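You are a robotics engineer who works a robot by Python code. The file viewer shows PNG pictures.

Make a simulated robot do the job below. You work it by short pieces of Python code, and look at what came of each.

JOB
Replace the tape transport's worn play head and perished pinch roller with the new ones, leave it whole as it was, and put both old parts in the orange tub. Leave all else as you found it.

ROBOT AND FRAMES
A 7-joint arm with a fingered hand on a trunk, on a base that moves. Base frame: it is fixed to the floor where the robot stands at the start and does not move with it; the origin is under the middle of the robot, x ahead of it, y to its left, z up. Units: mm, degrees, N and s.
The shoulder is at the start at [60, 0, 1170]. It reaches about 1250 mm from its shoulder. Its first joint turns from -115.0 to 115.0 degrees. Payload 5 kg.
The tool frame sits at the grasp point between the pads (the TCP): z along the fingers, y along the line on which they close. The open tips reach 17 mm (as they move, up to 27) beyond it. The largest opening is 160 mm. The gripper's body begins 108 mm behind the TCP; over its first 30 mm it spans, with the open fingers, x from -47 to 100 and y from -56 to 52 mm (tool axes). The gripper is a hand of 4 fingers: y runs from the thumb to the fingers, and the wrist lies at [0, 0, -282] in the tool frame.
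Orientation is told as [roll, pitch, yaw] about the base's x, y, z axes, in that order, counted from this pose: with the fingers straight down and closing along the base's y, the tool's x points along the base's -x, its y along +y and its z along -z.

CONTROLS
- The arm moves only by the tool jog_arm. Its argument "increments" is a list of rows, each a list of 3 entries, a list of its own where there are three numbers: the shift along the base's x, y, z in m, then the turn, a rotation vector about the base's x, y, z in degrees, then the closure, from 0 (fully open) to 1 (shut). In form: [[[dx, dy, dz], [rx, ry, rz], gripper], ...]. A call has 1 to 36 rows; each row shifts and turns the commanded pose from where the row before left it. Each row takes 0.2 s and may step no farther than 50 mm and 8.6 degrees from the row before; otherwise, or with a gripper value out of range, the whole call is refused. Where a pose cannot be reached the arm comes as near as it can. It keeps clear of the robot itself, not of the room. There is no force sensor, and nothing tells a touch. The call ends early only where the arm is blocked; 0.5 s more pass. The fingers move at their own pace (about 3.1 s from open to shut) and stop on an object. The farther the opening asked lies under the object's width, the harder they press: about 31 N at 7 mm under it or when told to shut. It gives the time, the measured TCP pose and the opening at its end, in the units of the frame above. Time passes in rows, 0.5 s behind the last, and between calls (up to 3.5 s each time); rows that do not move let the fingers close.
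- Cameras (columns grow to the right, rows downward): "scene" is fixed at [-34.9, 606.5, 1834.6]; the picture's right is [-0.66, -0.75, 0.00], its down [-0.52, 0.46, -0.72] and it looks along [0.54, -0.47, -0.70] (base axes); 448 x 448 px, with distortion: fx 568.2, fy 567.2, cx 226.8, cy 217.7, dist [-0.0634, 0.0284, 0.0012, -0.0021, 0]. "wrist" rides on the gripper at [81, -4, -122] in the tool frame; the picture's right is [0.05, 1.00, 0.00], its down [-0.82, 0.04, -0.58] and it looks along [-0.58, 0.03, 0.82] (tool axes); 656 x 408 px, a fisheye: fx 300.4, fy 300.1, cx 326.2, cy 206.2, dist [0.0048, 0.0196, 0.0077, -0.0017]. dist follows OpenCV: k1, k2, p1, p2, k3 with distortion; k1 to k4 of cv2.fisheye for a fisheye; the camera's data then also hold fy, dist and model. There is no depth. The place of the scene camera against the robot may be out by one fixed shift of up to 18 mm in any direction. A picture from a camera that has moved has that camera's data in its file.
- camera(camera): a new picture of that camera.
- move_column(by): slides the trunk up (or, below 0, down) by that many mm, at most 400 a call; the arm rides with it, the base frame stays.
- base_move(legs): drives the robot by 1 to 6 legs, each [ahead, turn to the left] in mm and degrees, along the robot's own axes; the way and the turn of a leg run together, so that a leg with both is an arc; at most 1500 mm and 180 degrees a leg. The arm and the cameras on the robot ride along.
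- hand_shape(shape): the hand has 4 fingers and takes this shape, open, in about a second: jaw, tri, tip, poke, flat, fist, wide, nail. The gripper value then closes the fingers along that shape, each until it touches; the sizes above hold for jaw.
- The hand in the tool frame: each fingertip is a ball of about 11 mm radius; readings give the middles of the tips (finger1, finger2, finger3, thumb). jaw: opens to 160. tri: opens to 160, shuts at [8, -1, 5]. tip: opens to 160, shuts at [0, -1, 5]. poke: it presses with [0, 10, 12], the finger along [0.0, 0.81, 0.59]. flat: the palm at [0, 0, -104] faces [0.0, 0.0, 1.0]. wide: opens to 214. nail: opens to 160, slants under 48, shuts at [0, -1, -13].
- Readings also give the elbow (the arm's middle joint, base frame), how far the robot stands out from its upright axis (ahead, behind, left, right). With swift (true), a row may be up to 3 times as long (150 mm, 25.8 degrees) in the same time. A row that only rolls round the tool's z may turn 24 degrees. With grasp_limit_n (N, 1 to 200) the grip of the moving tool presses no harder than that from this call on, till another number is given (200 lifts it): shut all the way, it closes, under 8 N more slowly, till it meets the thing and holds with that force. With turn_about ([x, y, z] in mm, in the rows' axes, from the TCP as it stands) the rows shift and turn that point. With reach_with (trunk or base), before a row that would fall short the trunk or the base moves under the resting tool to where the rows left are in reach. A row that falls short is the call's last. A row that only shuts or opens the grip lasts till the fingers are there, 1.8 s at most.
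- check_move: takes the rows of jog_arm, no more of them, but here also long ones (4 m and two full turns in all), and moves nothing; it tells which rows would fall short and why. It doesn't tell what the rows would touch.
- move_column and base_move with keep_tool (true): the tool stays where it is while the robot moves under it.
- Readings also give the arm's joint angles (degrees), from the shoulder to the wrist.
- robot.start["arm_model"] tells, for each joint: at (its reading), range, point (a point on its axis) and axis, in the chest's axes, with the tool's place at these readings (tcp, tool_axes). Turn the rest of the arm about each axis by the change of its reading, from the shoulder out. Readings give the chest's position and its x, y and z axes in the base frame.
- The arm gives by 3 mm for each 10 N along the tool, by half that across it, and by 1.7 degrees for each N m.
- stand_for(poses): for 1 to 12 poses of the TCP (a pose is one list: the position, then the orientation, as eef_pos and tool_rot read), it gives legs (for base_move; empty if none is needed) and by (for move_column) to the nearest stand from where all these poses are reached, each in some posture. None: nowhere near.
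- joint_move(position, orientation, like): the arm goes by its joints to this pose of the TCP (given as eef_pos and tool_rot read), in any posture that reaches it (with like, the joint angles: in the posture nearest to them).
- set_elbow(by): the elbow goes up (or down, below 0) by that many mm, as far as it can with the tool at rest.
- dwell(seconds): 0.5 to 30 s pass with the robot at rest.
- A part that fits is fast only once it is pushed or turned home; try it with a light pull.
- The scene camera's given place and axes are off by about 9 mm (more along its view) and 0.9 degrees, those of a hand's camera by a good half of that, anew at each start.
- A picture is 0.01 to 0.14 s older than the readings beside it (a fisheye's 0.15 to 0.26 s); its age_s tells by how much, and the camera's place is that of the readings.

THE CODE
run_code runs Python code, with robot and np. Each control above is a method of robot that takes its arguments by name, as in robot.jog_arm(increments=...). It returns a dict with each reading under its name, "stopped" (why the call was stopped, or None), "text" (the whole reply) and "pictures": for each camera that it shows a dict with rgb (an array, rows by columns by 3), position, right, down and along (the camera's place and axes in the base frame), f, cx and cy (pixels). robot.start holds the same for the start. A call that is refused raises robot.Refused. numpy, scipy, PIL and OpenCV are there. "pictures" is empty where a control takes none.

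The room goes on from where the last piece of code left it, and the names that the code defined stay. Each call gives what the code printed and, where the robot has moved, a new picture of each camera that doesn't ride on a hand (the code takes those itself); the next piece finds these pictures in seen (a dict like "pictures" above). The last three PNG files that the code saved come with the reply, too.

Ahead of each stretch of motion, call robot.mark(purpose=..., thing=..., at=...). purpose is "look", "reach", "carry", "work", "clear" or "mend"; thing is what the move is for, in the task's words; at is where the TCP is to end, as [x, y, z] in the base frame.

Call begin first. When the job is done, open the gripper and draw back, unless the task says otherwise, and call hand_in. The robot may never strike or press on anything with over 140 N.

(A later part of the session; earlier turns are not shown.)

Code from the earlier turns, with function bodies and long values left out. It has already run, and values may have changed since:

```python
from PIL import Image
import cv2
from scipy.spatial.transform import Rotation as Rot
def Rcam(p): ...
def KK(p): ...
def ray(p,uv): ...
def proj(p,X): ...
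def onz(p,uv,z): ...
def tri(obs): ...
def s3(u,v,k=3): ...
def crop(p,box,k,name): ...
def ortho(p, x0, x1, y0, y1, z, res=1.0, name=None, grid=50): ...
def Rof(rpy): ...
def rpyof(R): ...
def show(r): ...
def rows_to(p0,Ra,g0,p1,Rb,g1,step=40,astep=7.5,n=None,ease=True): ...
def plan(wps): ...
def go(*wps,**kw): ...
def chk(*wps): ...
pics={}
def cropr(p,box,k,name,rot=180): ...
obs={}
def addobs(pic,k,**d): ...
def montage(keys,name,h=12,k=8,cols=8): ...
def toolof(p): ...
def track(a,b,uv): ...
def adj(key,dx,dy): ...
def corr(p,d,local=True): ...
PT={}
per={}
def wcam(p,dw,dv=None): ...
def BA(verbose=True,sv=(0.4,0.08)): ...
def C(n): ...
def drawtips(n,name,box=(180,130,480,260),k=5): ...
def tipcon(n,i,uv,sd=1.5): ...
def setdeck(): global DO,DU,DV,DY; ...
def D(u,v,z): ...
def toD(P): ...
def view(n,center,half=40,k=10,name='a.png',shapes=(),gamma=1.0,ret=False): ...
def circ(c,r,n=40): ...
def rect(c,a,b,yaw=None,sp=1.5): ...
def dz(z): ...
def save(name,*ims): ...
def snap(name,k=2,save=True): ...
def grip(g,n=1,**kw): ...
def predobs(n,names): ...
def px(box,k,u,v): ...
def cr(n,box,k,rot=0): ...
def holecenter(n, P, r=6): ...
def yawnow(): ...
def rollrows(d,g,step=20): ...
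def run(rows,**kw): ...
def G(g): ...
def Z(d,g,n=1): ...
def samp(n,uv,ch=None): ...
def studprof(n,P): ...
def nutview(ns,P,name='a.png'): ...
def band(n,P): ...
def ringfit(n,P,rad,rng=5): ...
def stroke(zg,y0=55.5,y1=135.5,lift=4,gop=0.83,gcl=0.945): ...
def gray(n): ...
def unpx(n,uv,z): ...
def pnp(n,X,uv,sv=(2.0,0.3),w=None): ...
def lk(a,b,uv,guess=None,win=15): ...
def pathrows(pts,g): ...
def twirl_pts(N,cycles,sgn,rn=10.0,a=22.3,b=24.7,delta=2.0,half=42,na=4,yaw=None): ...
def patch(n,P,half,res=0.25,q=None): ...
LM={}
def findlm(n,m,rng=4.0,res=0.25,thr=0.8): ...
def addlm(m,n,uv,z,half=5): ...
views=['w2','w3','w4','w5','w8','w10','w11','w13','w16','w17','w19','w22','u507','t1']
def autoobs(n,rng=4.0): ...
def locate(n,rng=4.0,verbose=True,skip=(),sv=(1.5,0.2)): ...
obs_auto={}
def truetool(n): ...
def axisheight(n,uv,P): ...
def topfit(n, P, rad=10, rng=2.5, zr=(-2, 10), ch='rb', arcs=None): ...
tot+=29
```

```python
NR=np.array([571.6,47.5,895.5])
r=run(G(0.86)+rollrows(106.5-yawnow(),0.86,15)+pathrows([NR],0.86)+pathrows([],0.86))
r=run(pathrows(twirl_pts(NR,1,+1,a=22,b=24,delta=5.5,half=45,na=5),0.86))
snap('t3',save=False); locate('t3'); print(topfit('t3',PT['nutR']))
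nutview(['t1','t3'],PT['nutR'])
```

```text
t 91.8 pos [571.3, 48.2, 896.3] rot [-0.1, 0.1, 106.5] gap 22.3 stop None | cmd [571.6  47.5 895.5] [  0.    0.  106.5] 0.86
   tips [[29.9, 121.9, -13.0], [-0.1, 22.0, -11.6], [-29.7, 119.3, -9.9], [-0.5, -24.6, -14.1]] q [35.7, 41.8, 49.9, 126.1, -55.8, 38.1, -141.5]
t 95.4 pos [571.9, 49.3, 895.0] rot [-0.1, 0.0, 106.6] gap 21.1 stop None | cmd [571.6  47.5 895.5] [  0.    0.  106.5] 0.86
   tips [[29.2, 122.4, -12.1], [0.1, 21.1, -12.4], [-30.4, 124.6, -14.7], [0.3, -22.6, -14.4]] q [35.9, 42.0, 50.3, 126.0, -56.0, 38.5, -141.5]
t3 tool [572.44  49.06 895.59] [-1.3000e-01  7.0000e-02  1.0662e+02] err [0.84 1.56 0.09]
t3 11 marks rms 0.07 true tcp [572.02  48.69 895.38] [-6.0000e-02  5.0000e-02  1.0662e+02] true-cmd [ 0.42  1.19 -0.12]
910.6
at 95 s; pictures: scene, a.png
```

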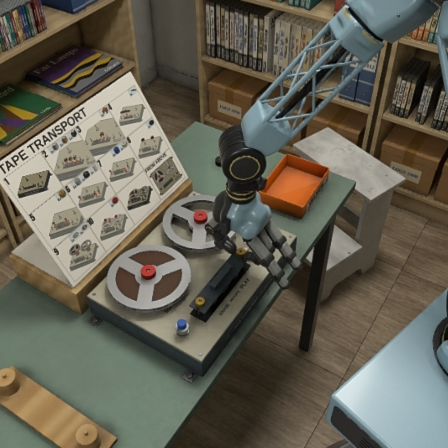

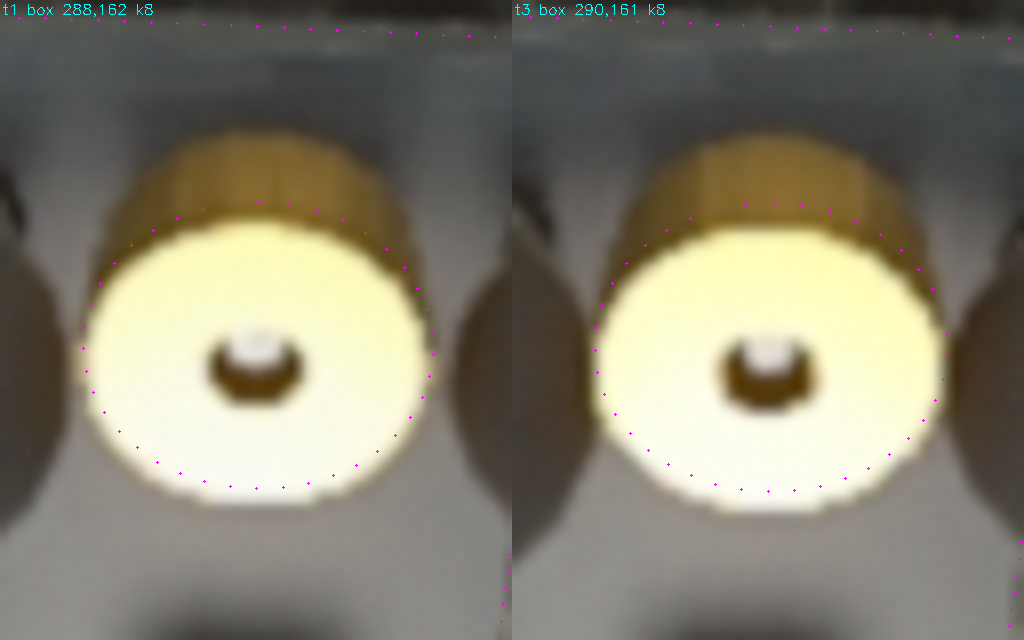

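```python
NR=np.array([571.4,47.2,896.0])
r=run(pathrows(twirl_pts(NR,3,+1,a=21.5,b=23.3,delta=6.5,half=50,na=4),0.86))
snap('t4',save=False); locate('t4'); print(topfit('t4',PT['nutR']))
nutview(['t3','t4'],PT['nutR'])
```

```text
t 102.5 pos [571.3, 48.0, 895.6] rot [0.1, 0.0, 106.5] gap 21.8 stop None | cmd [571.4  47.2 896. ] [  0.    0.  106.5] 0.86
   tips [[29.5, 121.6, -13.0], [0.1, 21.1, -12.4], [-30.4, 124.6, -14.7], [0.3, -22.6, -14.4]] q [36.0, 42.0, 50.2, 125.9, -55.6, 38.6, -141.9]
t4 tool [571.15  47.26 896.2 ] [ 1.0000e-01 -6.0000e-02  1.0651e+02] err [-0.25  0.06  0.2 ]
t4 11 marks rms 0.09 true tcp [571.67  47.02 895.87] [7.0000e-02 1.0000e-02 1.0653e+02] true-cmd [ 0.27 -0.18 -0.13]
911.4
at 103 s; pictures: scene, a.png
```

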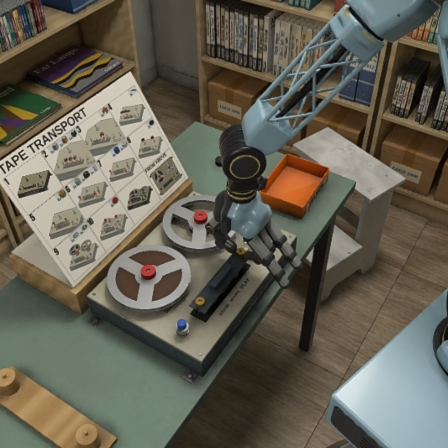

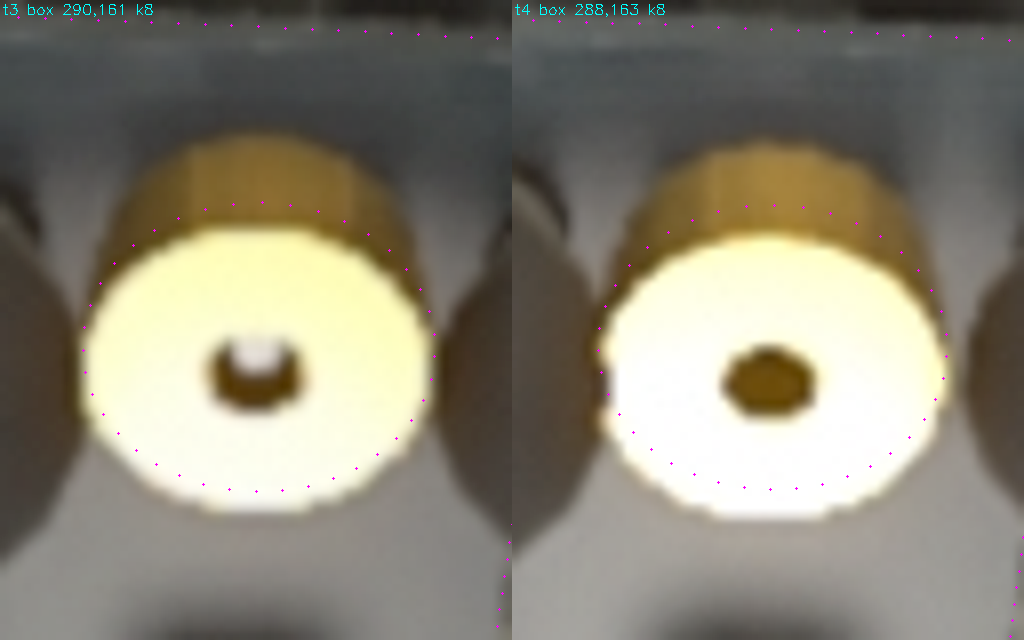

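```python
snap('t5',save=False); locate('t5')
pics['S1']=dict(seen['scene'])
save('a.png',view('t3',PT['nutR'],(60,60),6,ret=True),view('t5',PT['nutR'],(60,60),6,ret=True))
save('b.png',view('S0',PT['nutR'],(20,20),16,ret=True),view('S1',PT['nutR'],(20,20),16,ret=True))
```

```text
t5 tool [571.15  47.26 896.2 ] [ 1.0000e-01 -6.0000e-02  1.0651e+02] err [-0.25  0.06  0.2 ]
t5 11 marks rms 0.09 true tcp [571.68  47.02 895.87] [8.0000e-02 1.0000e-02 1.0653e+02] true-cmd [ 0.28 -0.18 -0.13]
at 103 s; pictures: a.png, b.png
```

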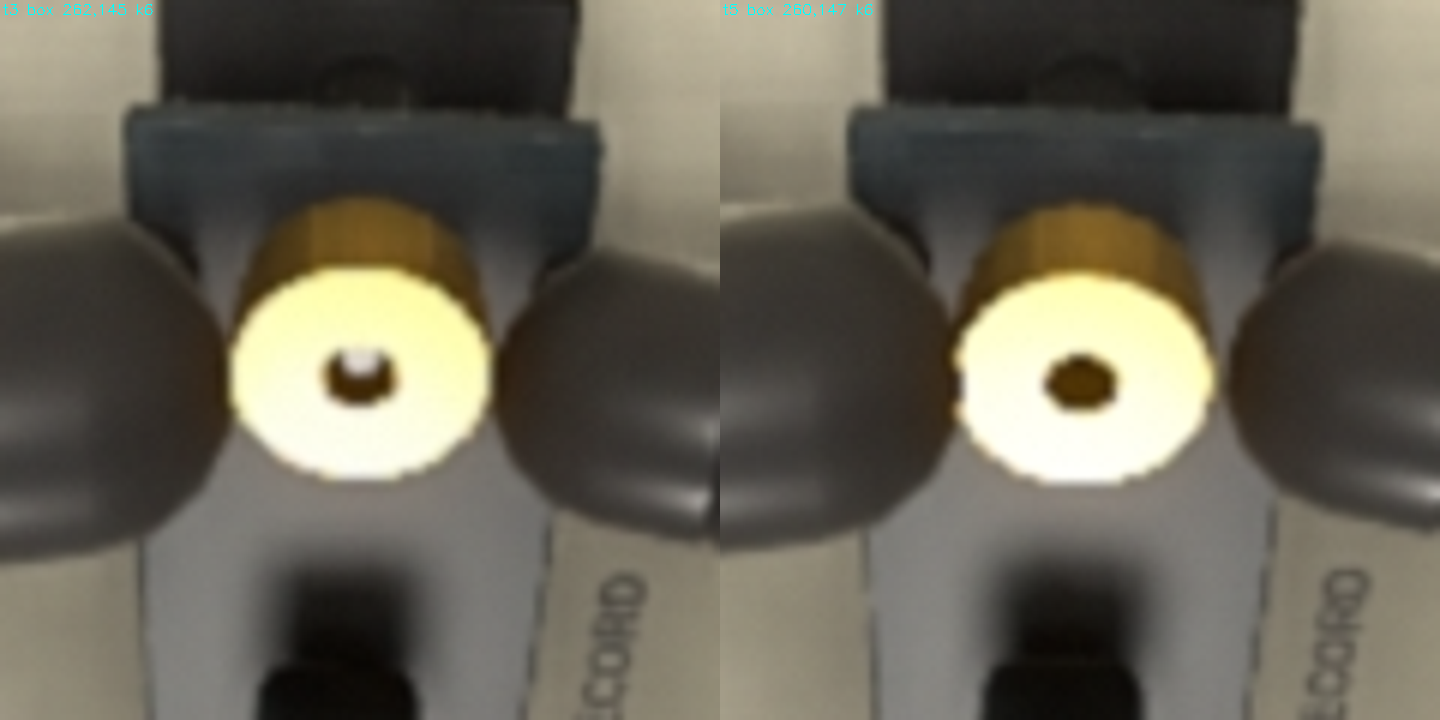

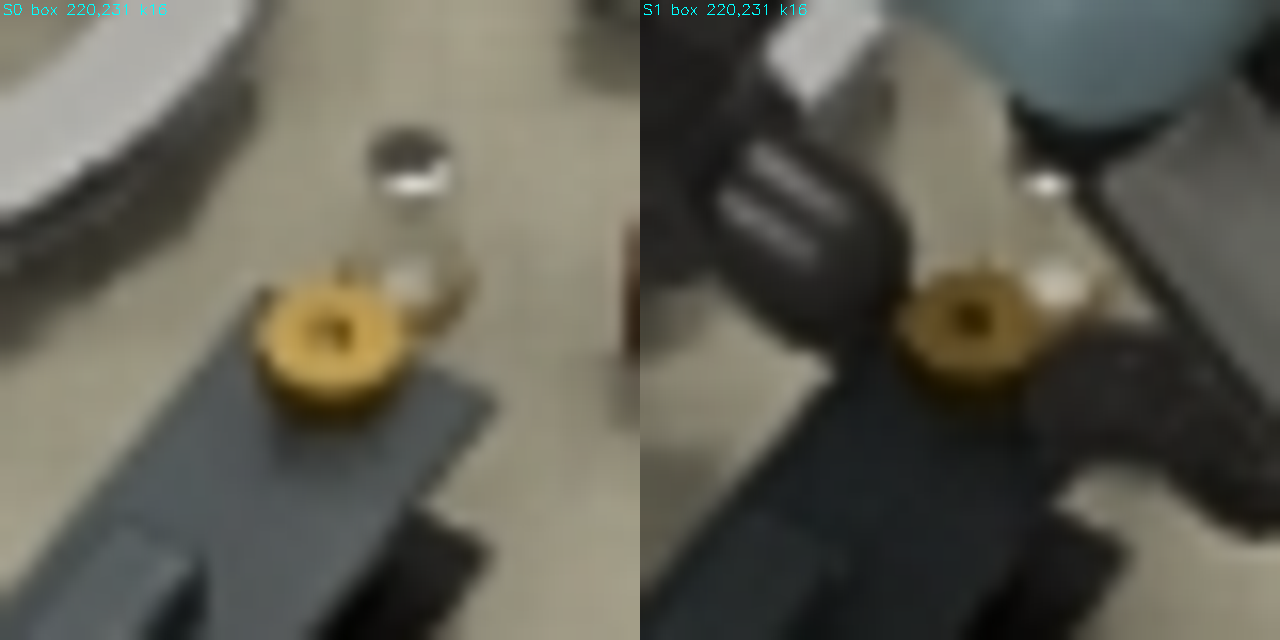

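```python
r=run(G(0.945)+Z(6,0.945,3))
snap('t6',save=False); locate('t6'); print(topfit('t6',PT['nutR'],zr=(-2,14)))
nutview(['t5','t6'],PT['nutR'])
```

```text
t 104.5 pos [571.1, 47.9, 901.7] rot [0.0, 0.0, 106.5] gap 12.8 stop None | cmd [571.4  47.2 902. ] [  0.    0.  106.5] 0.945
   tips [[30.2, 107.3, -1.7], [-0.1, 15.5, -12.4], [-29.9, 96.5, 4.4], [0.4, -19.1, -14.9]] q [36.4, 41.4, 50.9, 126.0, -54.9, 38.9, -142.4]
t6 tool [571.1   47.03 901.68] [-1.0000e-01  1.0000e-02  1.0651e+02] err [-0.3  -0.17 -0.32]
t6 11 marks rms 0.09 true tcp [571.45  47.12 898.55] [ 0.0000e+00 -2.0000e-02  1.0649e+02] true-cmd [ 0.05 -0.08 -3.45]
911.3
at 104 s; pictures: scene, a.png
```

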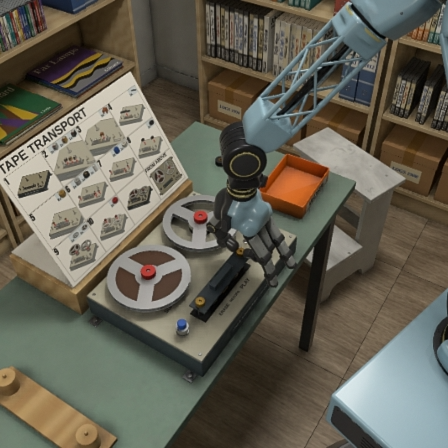

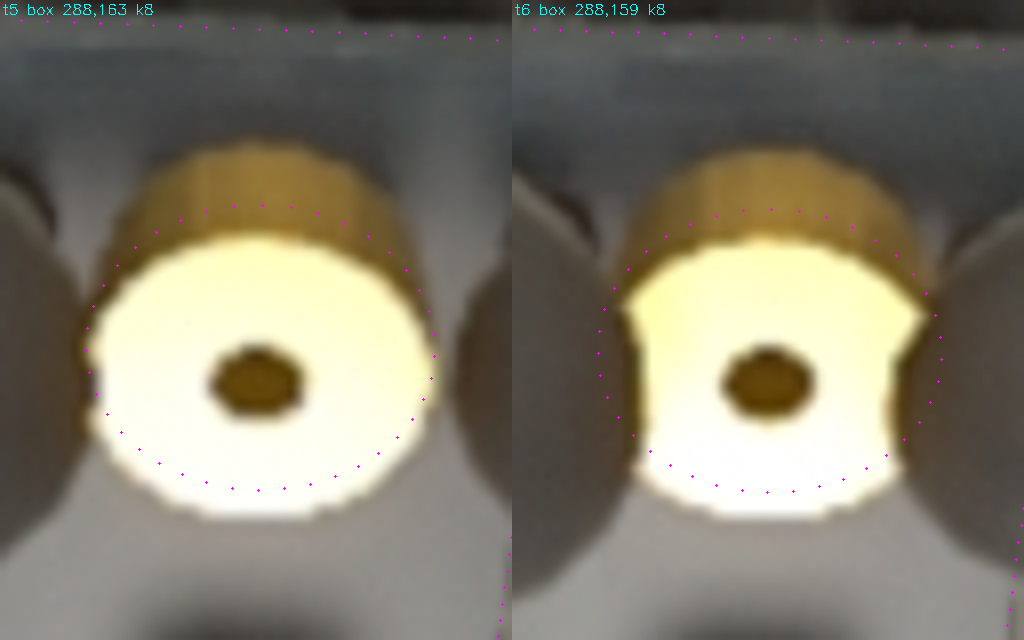

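```python
def nutpos(n,P,z0=None):
    f=ringfit(n,P if z0 is None else np.r_[P[:2],z0],2.6,rng=7); return axisheight(n,f[0],P)
ztop=911.3; k=7
r=run(G(0.86))
for i in range(3):
    NR=np.array([571.4,47.2,ztop-15.0])
    r=run(pathrows(twirl_pts(NR,2,+1,a=21.5,b=23.3,delta=6.0,half=50,na=5),0.86))
    n='t%d'%k; k+=1; snap(n,save=False); locate(n); z=topfit(n,PT['nutR'],zr=(-2,14)); print('  top',z,nutpos(n,PT['nutR'],z))
    if z-ztop<0.25 or z-ztop>1.6: ztop=z; break
    ztop=z
nutview(['t%d'%j for j in range(max(5,k-3),k)],PT['nutR'])
```

```text
t 106.0 pos [571.2, 47.2, 901.0] rot [0.1, 0.0, 106.5] gap 23.2 stop None | cmd [571.4  47.2 902. ] [  0.    0.  106.5] 0.86
   tips [[30.5, 113.4, -4.6], [0.2, 22.0, -12.5], [-29.7, 119.8, -10.3], [0.2, -23.9, -14.4]] q [36.5, 41.4, 50.9, 126.0, -54.8, 39.0, -142.4]
t 112.0 pos [570.1, 46.8, 895.7] rot [0.1, 0.0, 106.5] gap 21.5 stop None | cmd [571.4  47.2 896.3] [  0.    0.  106.5] 0.86
   tips [[29.9, 125.4, -14.5], [0.2, 22.0, -12.5], [-30.2, 123.5, -15.2], [-0.5, -23.5, -14.2]] q [36.1, 41.8, 50.2, 126.1, -55.4, 38.4, -142.1]
t7 tool [570.89  45.61 895.6 ] [1.0000e-01 1.0000e-02 1.0652e+02] err [-0.51 -1.59 -0.7 ]
t7 11 marks rms 0.08 true tcp [570.8   45.83 896.06] [ 9.000e-02 -4.000e-02  1.065e+02] true-cmd [-0.6  -1.37 -0.24]
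  top 911.95 (np.float64(911.8198361816014), array([0., 0.]))
t 117.9 pos [572.3, 46.4, 897.4] rot [0.1, 0.0, 106.5] gap 21.3 stop None | cmd [571.4  47.2 897. ] [  0.    0.  106.5] 0.86
   tips [[29.9, 125.4, -14.5], [-0.1, 22.2, -10.5], [-30.2, 123.5, -15.2], [-0.1, -21.3, -15.3]] q [36.3, 41.6, 50.4, 126.0, -55.1, 38.6, -142.3]
t8 tool [571.91  45.39 898.13] [ 7.0000e-02 -1.0000e-02  1.0646e+02] err [ 0.51 -1.81  1.18]
t8 11 marks rms 0.10 true tcp [571.27  45.89 897.79] [8.0000e-02 1.0000e-02 1.0651e+02] true-cmd [-0.13 -1.31  0.84]
  top 911.85 (np.float64(911.712135783869), array([0.1 , 0.03]))
at 118 s; pictures: scene, a.png
```

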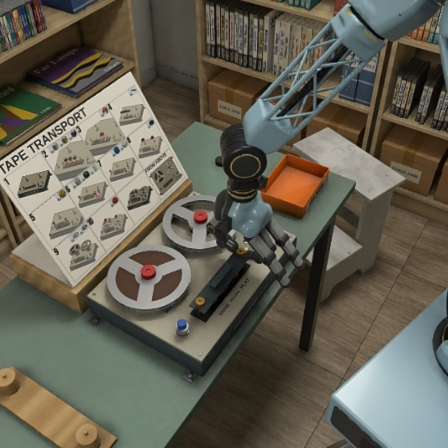

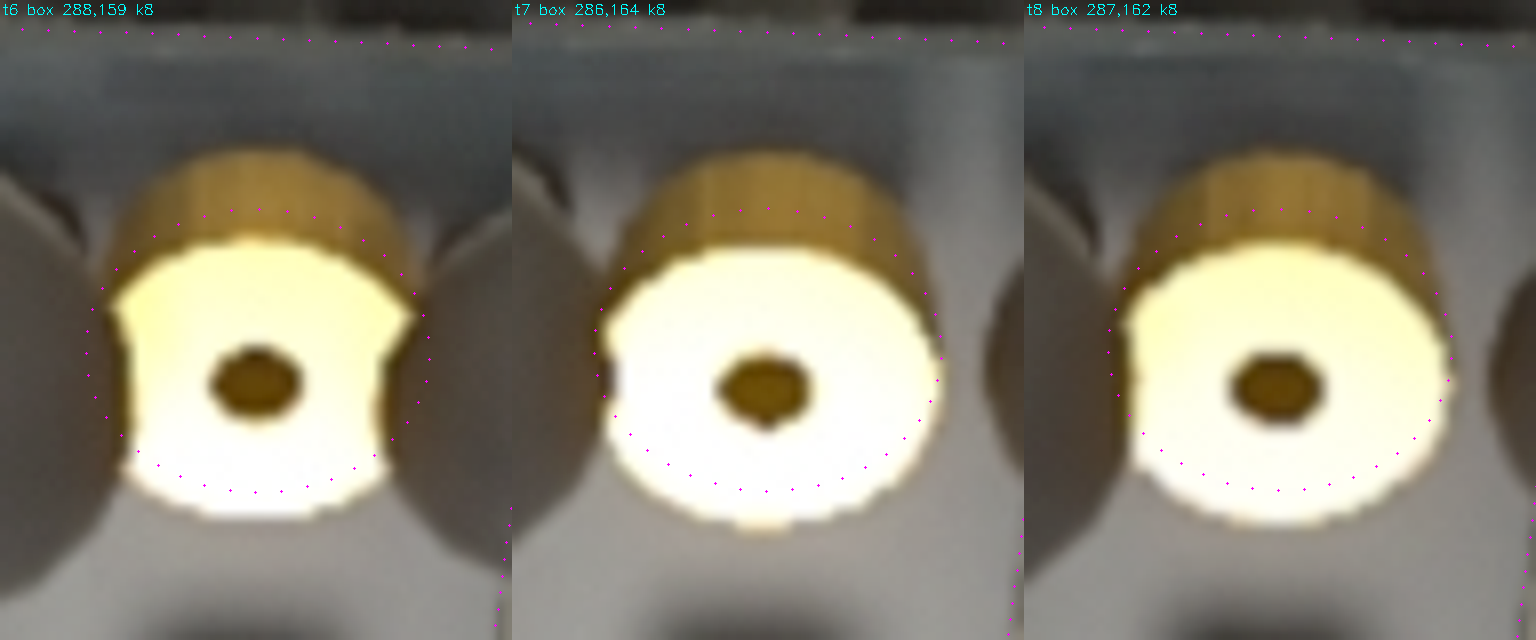

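```python
robot.mark(purpose='carry',thing='right brass nut to the table beside the deck',at=[480,370,802])
r=run(pathrows([[571.8,47.3,898.2]],0.86)+G(0.96),grasp_limit_n=10)
snap('t9',save=False); locate('t9')
r=run(Z(4,0.96,2)+Z(4,0.96,1))
snap('t10',save=False); locate('t10')
print(topfit('t10',PT['nutR'],zr=(-2,14)))
nutview(['t9','t10'],PT['nutR']+dz(3.3))
```

```text
t 119.5 pos [570.4, 46.6, 896.9] rot [0.0, 0.0, 106.5] gap 13.8 stop None | cmd [571.8  47.3 898.2] [  0.    0.  106.5] 0.96
   tips [[30.4, 108.0, -3.0], [-0.5, 16.3, -11.5], [-29.8, 110.3, -5.3], [-0.2, -21.1, -14.0]] q [36.3, 41.5, 50.4, 126.1, -55.2, 38.5, -142.3]
t9 tool [570.43  46.51 899.55] [ 4.0000e-02 -4.0000e-02  1.0656e+02] err [-1.37 -0.79  1.35]
t9 11 marks rms 0.09 true tcp [570.87  45.45 898.28] [3.0000e-02 5.0000e-02 1.0654e+02] true-cmd [-0.93 -1.85  0.08]
t 120.6 pos [571.5, 47.2, 906.3] rot [0.0, 0.0, 106.5] gap 11.8 stop None | cmd [571.8  47.3 906.2] [  0.    0.  106.5] 0.96
   tips [[30.4, 95.7, 3.7], [-0.5, 16.3, -11.5], [-30.0, 95.9, 3.9], [0.0, -19.0, -14.3]] q [36.8, 41.0, 51.2, 126.0, -54.2, 39.1, -143.0]
t10 tool [570.54  45.22 905.55] [4.0000e-02 1.1000e-01 1.0654e+02] err [-1.26 -2.08 -0.65]
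t10 10 marks rms 0.12 true tcp [571.13  46.32 905.37] [2.0000e-02 5.0000e-02 1.0658e+02] true-cmd [-0.67 -0.98 -0.83]
911.9
at 121 s; pictures: scene, a.png
```

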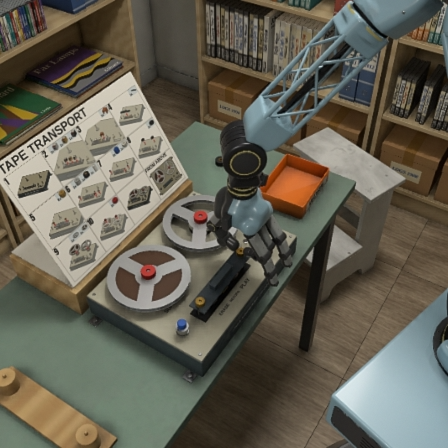

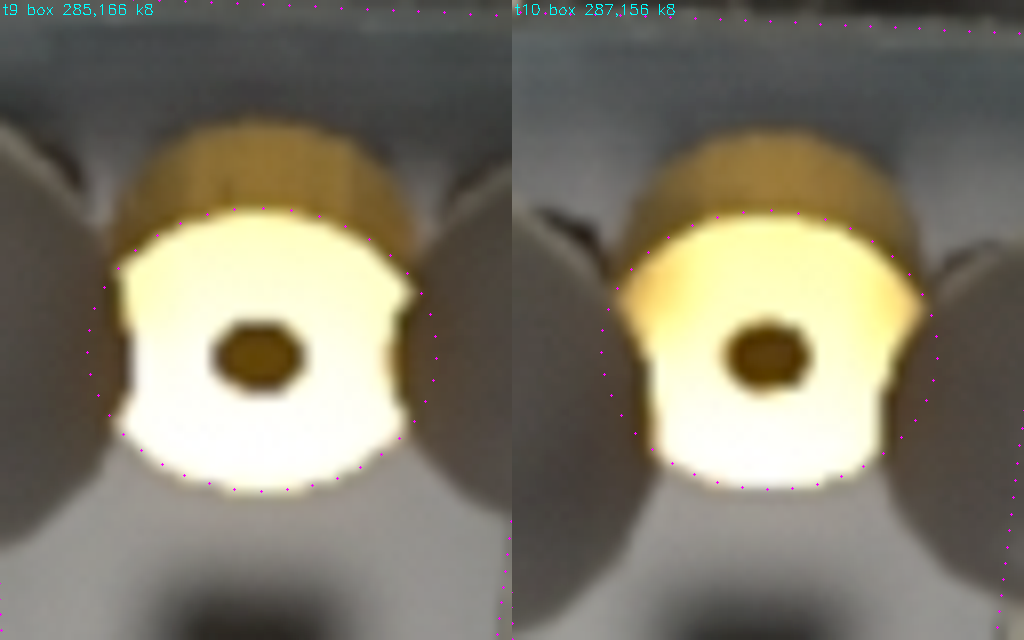

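```python
robot.mark(purpose='work',thing='right brass nut: last turn off the thread',at=[571.8,47.3,905])
r=run(G(0.83)+rollrows(60-yawnow(),0.83,16)+pathrows([[571.9,47.2,899],[571.9,47.2,895.2]],0.83)+G(0.96)+Z(3.5,0.96,1)+rollrows(70,0.96,14),grasp_limit_n=20)
snap('t11',save=False); locate('t11'); print(topfit('t11',PT['nutR'],zr=(-2,14)))
nutview(['t10','t11'],PT['nutR']+dz(3.3))
```

```text
t 125.7 pos [572.5, 46.5, 898.1] rot [0.3, 0.2, 130.0] gap 13.0 stop None | cmd [571.9  47.2 898.7] [  0.   0. 130.] 0.96
   tips [[30.0, 94.5, 4.3], [0.3, 17.0, -12.1], [-30.2, 95.3, 5.7], [0.0, -19.0, -14.3]] q [39.7, 45.0, 55.5, 125.9, -59.9, 42.6, -162.0]
t11 tool [572.31  45.75 898.51] [  0.17   0.21 130.06] err [ 0.41 -1.45 -0.19]
t11 10 marks rms 0.14 true tcp [572.29  45.56 898.55] [  0.18   0.14 129.46] true-cmd [ 0.39 -1.64 -0.15]
915.05
at 126 s; pictures: scene, a.png
```

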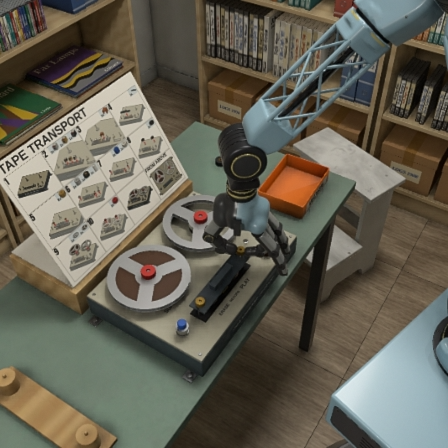

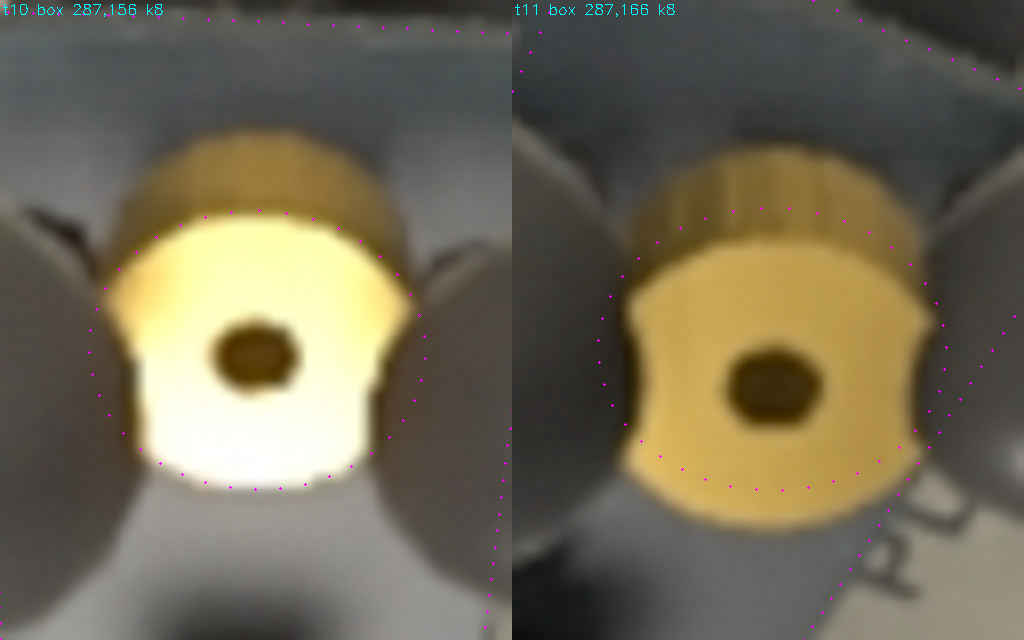

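```python
def orthoD(n,u0,u1,v0,v1,z,res=1.0,name=None,grid=50):
    q=C(n); us=np.arange(u1,u0,-res); vs=np.arange(v1,v0,-res); U,V=np.meshgrid(us,vs,indexing='ij')
    P=DO+U.ravel()[:,None]*DU+V.ravel()[:,None]*DV+dz(z)
    uv=proj(q,P).reshape(U.shape+(2,)).astype(np.float32); im=cv2.remap(pics[n]['rgb'],uv[...,0],uv[...,1],cv2.INTER_CUBIC)
    if grid:
        for x in np.arange(np.ceil(u0/grid)*grid,u1,grid):
            rr=int(round((u1-x)/res))
            if rr<im.shape[0]: im[rr,::5]=(255,255,0); cv2.putText(im,str(int(x)),(2,rr-2),0,0.4,(255,255,0),1)
        for y in np.arange(np.ceil(v0/grid)*grid,v1,grid):
            cc=int(round((v1-y)/res))
            if cc<im.shape[1]: im[::5,cc]=(255,255,0); cv2.putText(im,str(int(y)),(cc+2,12),0,0.4,(255,255,0),1)
    if name: Image.fromarray(im).save(name)
    return im
orthoD('S0',-150,500,-600,600,801,0.8,'a.png')
print(DY,DO); 
for n in PT: print(n,np.round(toD(PT[n]),1))
```

```text
16.349323322952035 [549.8637132  122.24367958   0.        ]
blueL [  4.9 135.1 897.8]
blueR [  15.4 -195.8  897.7]
caps [  17.1 -127.4  890. ]
nutL [ -0.   78.3 908.3]
nutR [  0.  -78.3 908.4]
redL [140.2  68.3 903.8]
redR [ 140.4 -128.   904. ]
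roller [ 274.5 -419.8  815.3]
scBL [222.6 158.2 862.2]
scBR [ 222.3 -216.9  862.3]
scFL [-52.4 158.1 862.2]
scFR [ -51.5 -217.9  862.2]
tc [ -83.9 -553.1  800.8]
tfc [ 452.4 -551.7  801.2]
white [ -27.9 -142.4  893.1]
bpRB [ 19.6 -89.6 862.7]
bpRF [-19.4 -89.7 863. ]
rw1 [ 93.  -75.2 887.3]
rw2 [119.6 -60.8 888.3]
rw3 [ 93.7  17.8 887.8]
tPL [-34.5 -30.9 861.4]
tAY [-34.4 -48.5 861.4]
tER [-33.4  50.3 861.7]
tRD [-33.5 -10.9 861.4]
at 126 s; pictures: a.png
```

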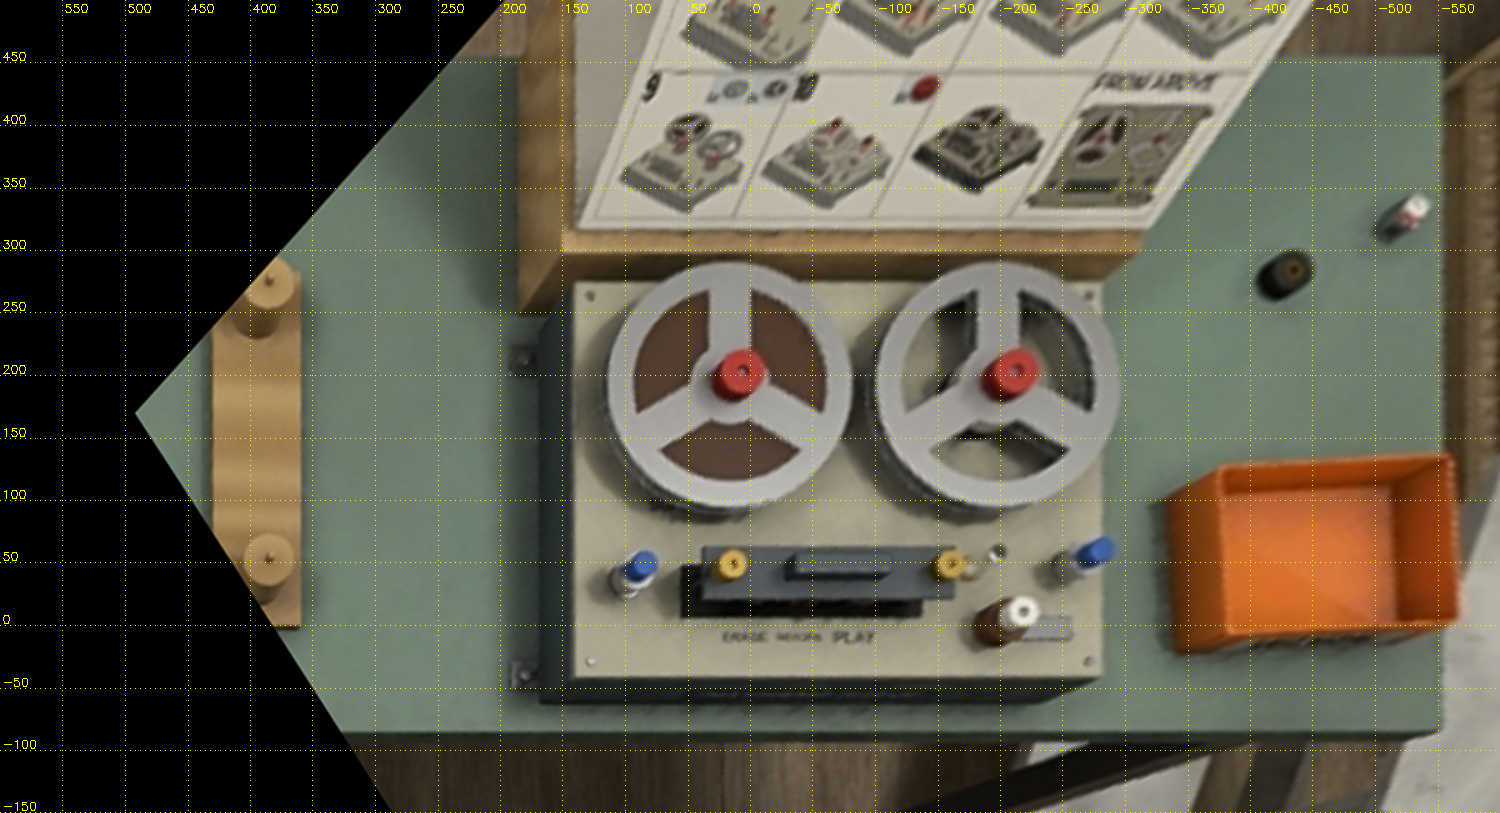

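```python
YA=106.4
P_nR=D(-30,268,802.0)
robot.mark(purpose='carry',thing='right brass nut to the table beside the deck',at=list(P_nR))
chk(dict(p=[571.9,47.2,915]),dict(p=D(-5,-50,935),rot=[0,0,122]),dict(p=D(-30,225,935),rot=[0,0,YA]),dict(p=D(-30,268,890)),dict(p=P_nR))
r=go(dict(p=[571.9,47.2,915],n=3,ease=False),dict(p=D(-4,-60,935),rot=[0,0,126],n=1),dict(p=D(-28,215,935),rot=[0,0,YA],step=48,ease=False),dict(p=D(-30,255,915),n=1),dict(p=D(-30,268,880),n=1),dict(p=D(-30,268,812),n=2),dict(p=P_nR,n=3,ease=False))
snap('n1')
view('n1',P_nR+dz(14),(90,60),7,'a.png',gamma=.8)
```

```text
17 every row is in reach
fingertips at the last pose, as now bent (base frame): [[362.0, 315.0, 798.0], [429.0, 365.0, 814.0], [345.0, 372.0, 797.0], [463.0, 375.0, 816.0]]
t 129.6 pos [444.6, 370.4, 800.6] rot [0.2, -0.1, 106.2] gap 13.0 stop None | cmd [445.6 371.  802. ] [  0.    0.  106.4] 0.96
   tips [[30.0, 94.5, 4.3], [0.3, 16.2, -11.7], [-30.2, 95.3, 5.7], [0.0, -19.0, -14.3]] q [-11.1, 50.3, 39.1, 122.2, -65.3, 32.1, -96.2]
n1 tool [445.17 369.25 802.25] [ 2.0000e-02 -1.8000e-01  1.0627e+02] err [-0.47 -1.71  0.25]
at 130 s; pictures: scene, n1.png, a.png
```

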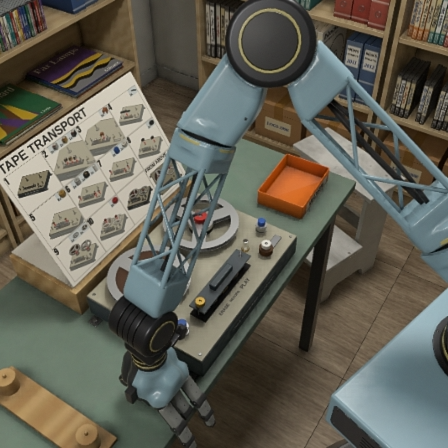

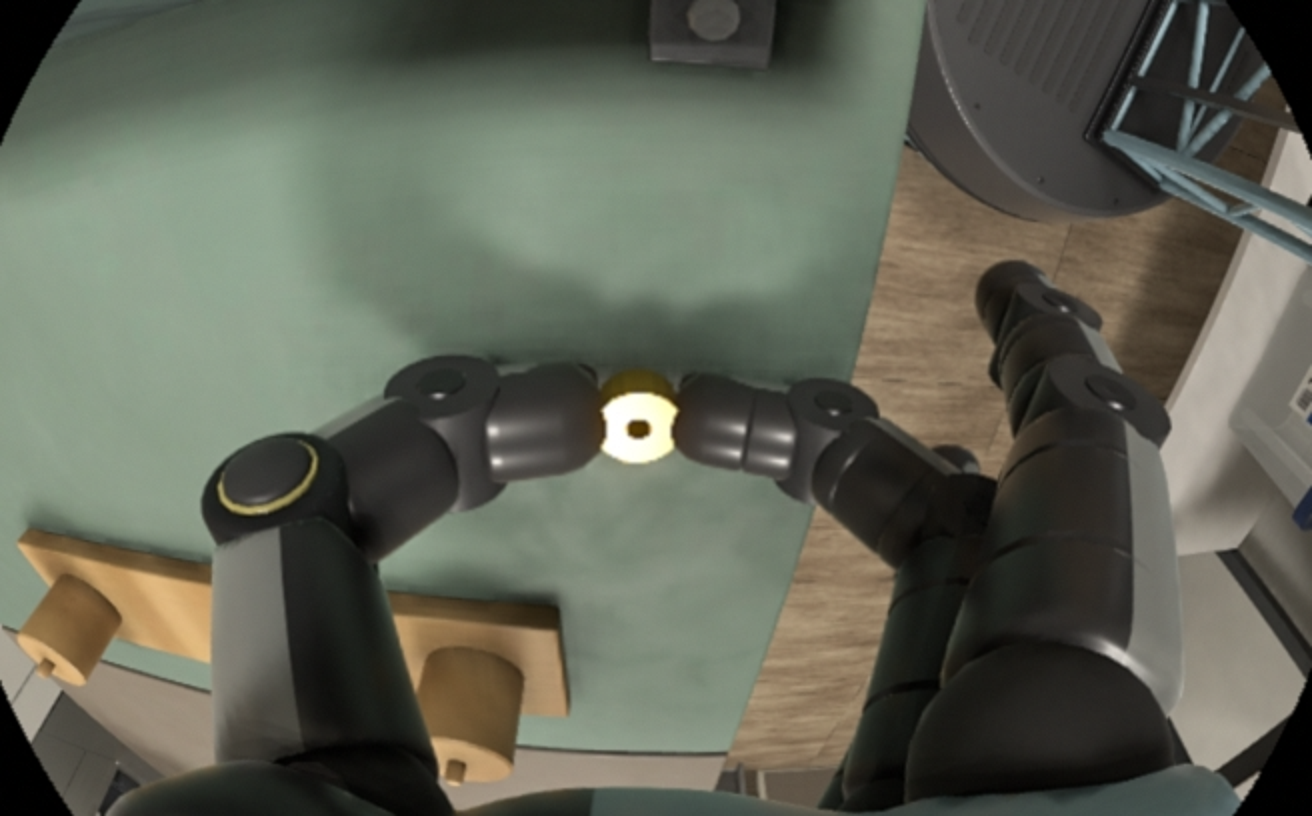

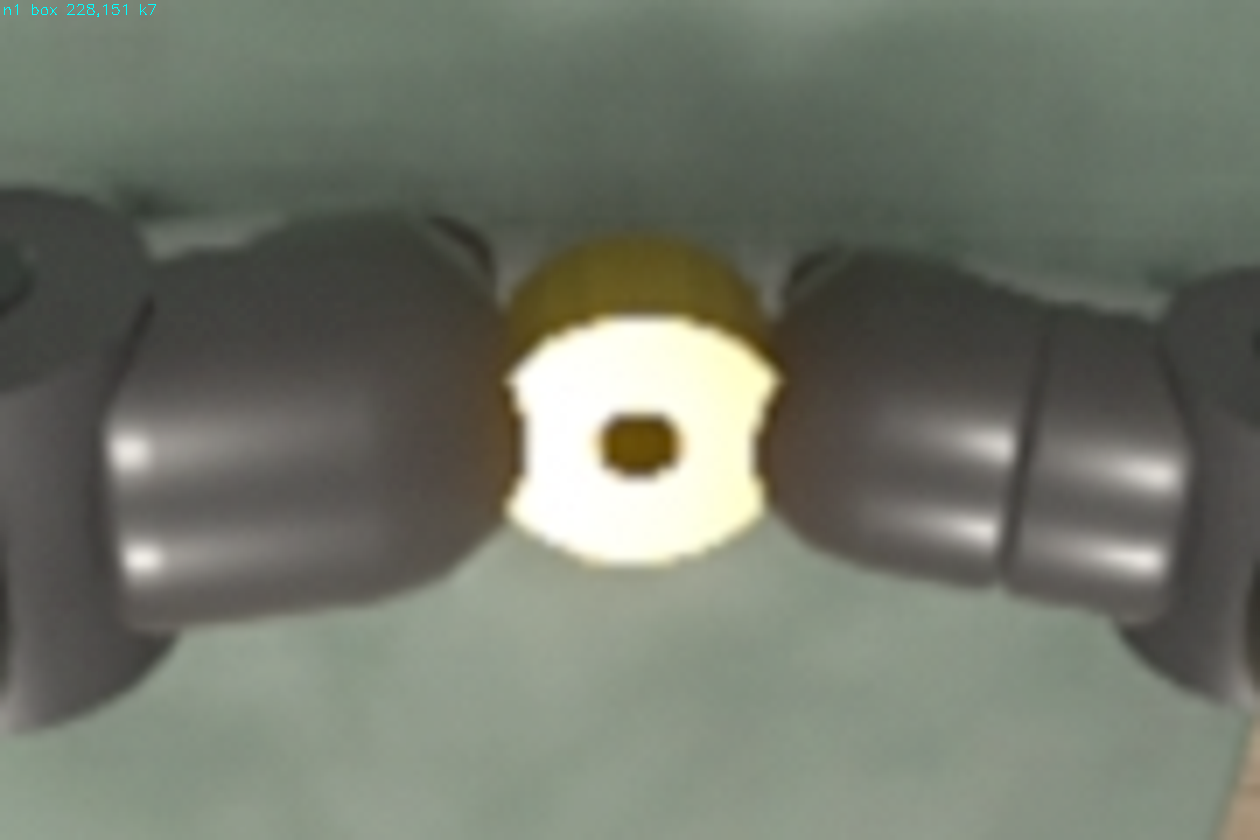

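```python
r=run(Z(-3.5,0.96,2)); snap('n2',save=False)
robot.mark(purpose='clear',thing='right brass nut on the table',at=list(P_nR+dz(30)))
r=run(G(0.90)+G(0.84)); snap('n3',save=False)
save('a.png',view('n2',P_nR+dz(12),(60,50),6,gamma=.8,ret=True),view('n3',P_nR+dz(12),(60,50),6,gamma=.8,ret=True))
```

```text
t 130.2 pos [445.9, 370.8, 798.4] rot [0.1, -0.1, 106.2] gap 13.1 stop None | cmd [445.6 371.  798.5] [  0.    0.  106.4] 0.96
   tips [[30.0, 94.5, 4.3], [0.3, 16.2, -11.7], [-30.2, 95.3, 5.7], [0.0, -19.0, -14.3]] q [-11.4, 50.6, 38.8, 122.1, -65.6, 32.0, -95.9]
n2 tool [445.72 368.97 799.29] [ 1.0000e-02 -1.3000e-01  1.0626e+02] err [ 0.08 -2.    0.79]
t 131.8 pos [445.8, 370.7, 798.7] rot [0.1, -0.1, 106.2] gap 27.4 stop None | cmd [445.6 371.  798.5] [  0.    0.  106.4] 0.84
   tips [[30.7, 123.0, -12.8], [1.0, 24.1, -11.8], [-30.3, 119.7, -11.1], [-0.1, -26.3, -14.0]] q [-11.4, 50.6, 38.8, 122.1, -65.6, 32.0, -95.9]
n3 tool [445.61 368.99 799.51] [ 1.0000e-02 -1.4000e-01  1.0627e+02] err [-0.03 -1.97  1.01]
at 132 s; pictures: scene, a.png
```

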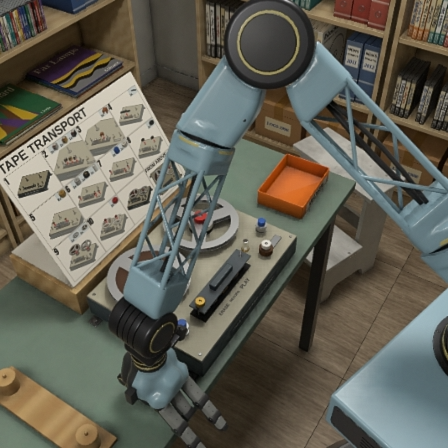

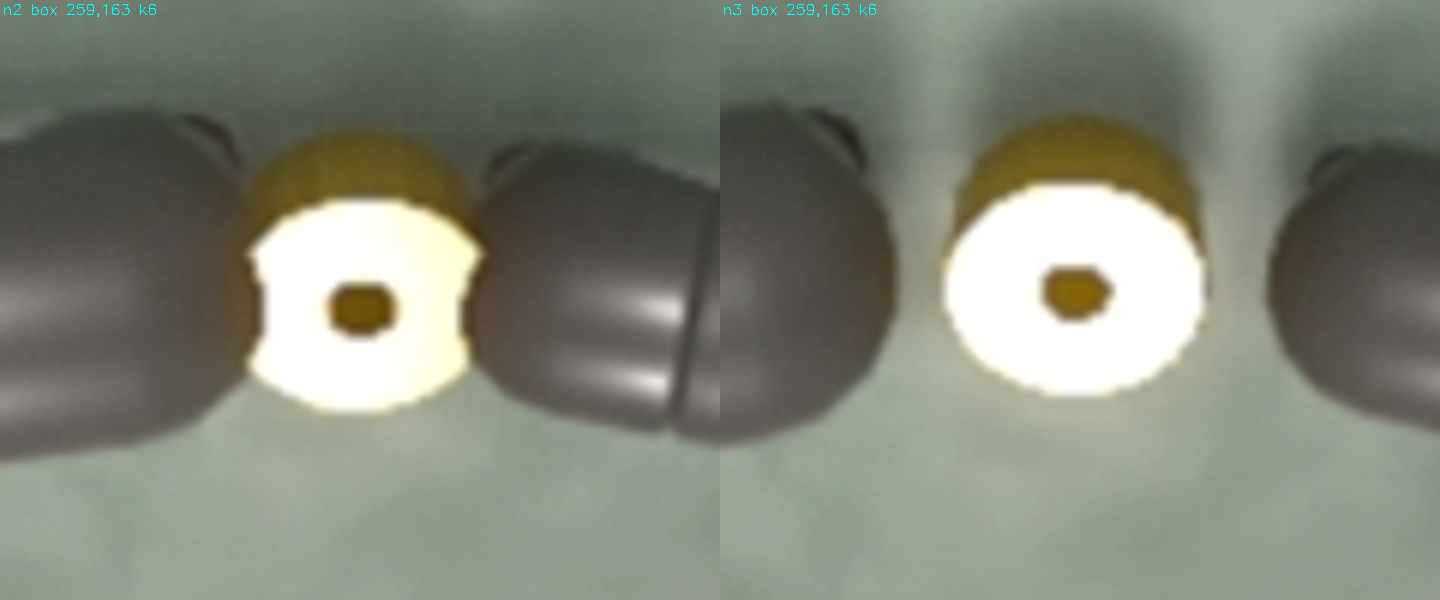

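```python
NL=np.r_[PT['nutL'][:2],0]
robot.mark(purpose='reach',thing='left brass nut of the head cover',at=[NL[0],NL[1],895])
r=go(dict(p=P_nR+dz(20),n=1),dict(p=D(-30,262,880),n=2,ease=False),dict(p=D(-26,235,922),rot=[0,0,99],n=2,ease=False),dict(p=D(-8,105,930),rot=[0,0,70],n=4,ease=False),dict(p=NL+dz(918),rot=[0,0,62],n=3),dict(n=1))
snap('l1'); locate('l1')
view('l1',PT['nutL'],(90,60),7,'a.png',shapes=[circ(PT['nutL'],10)])
```

```text
t 134.9 pos [528.3, 198.3, 917.3] rot [0.0, 0.1, 62.0] gap 25.0 stop None | cmd [527.8 197.4 918. ] [ 0.  0. 62.] 0.84
   tips [[30.0, 124.3, -15.6], [0.4, 23.2, -10.8], [-30.5, 119.4, -10.5], [-0.1, -26.3, -14.0]] q [12.4, 34.4, 42.1, 126.8, -42.8, 34.0, -90.1]
l1 tool [528.9  197.79 918.77] [-1.0e-02  2.0e-02  6.2e+01] err [1.08 0.4  0.77]
l1 5 marks rms 0.47 true tcp [527.4  197.49 918.83] [3.8e-01 6.0e-02 6.2e+01] true-cmd [-0.42  0.1   0.83]
at 135 s; pictures: scene, l1.png, a.png
```

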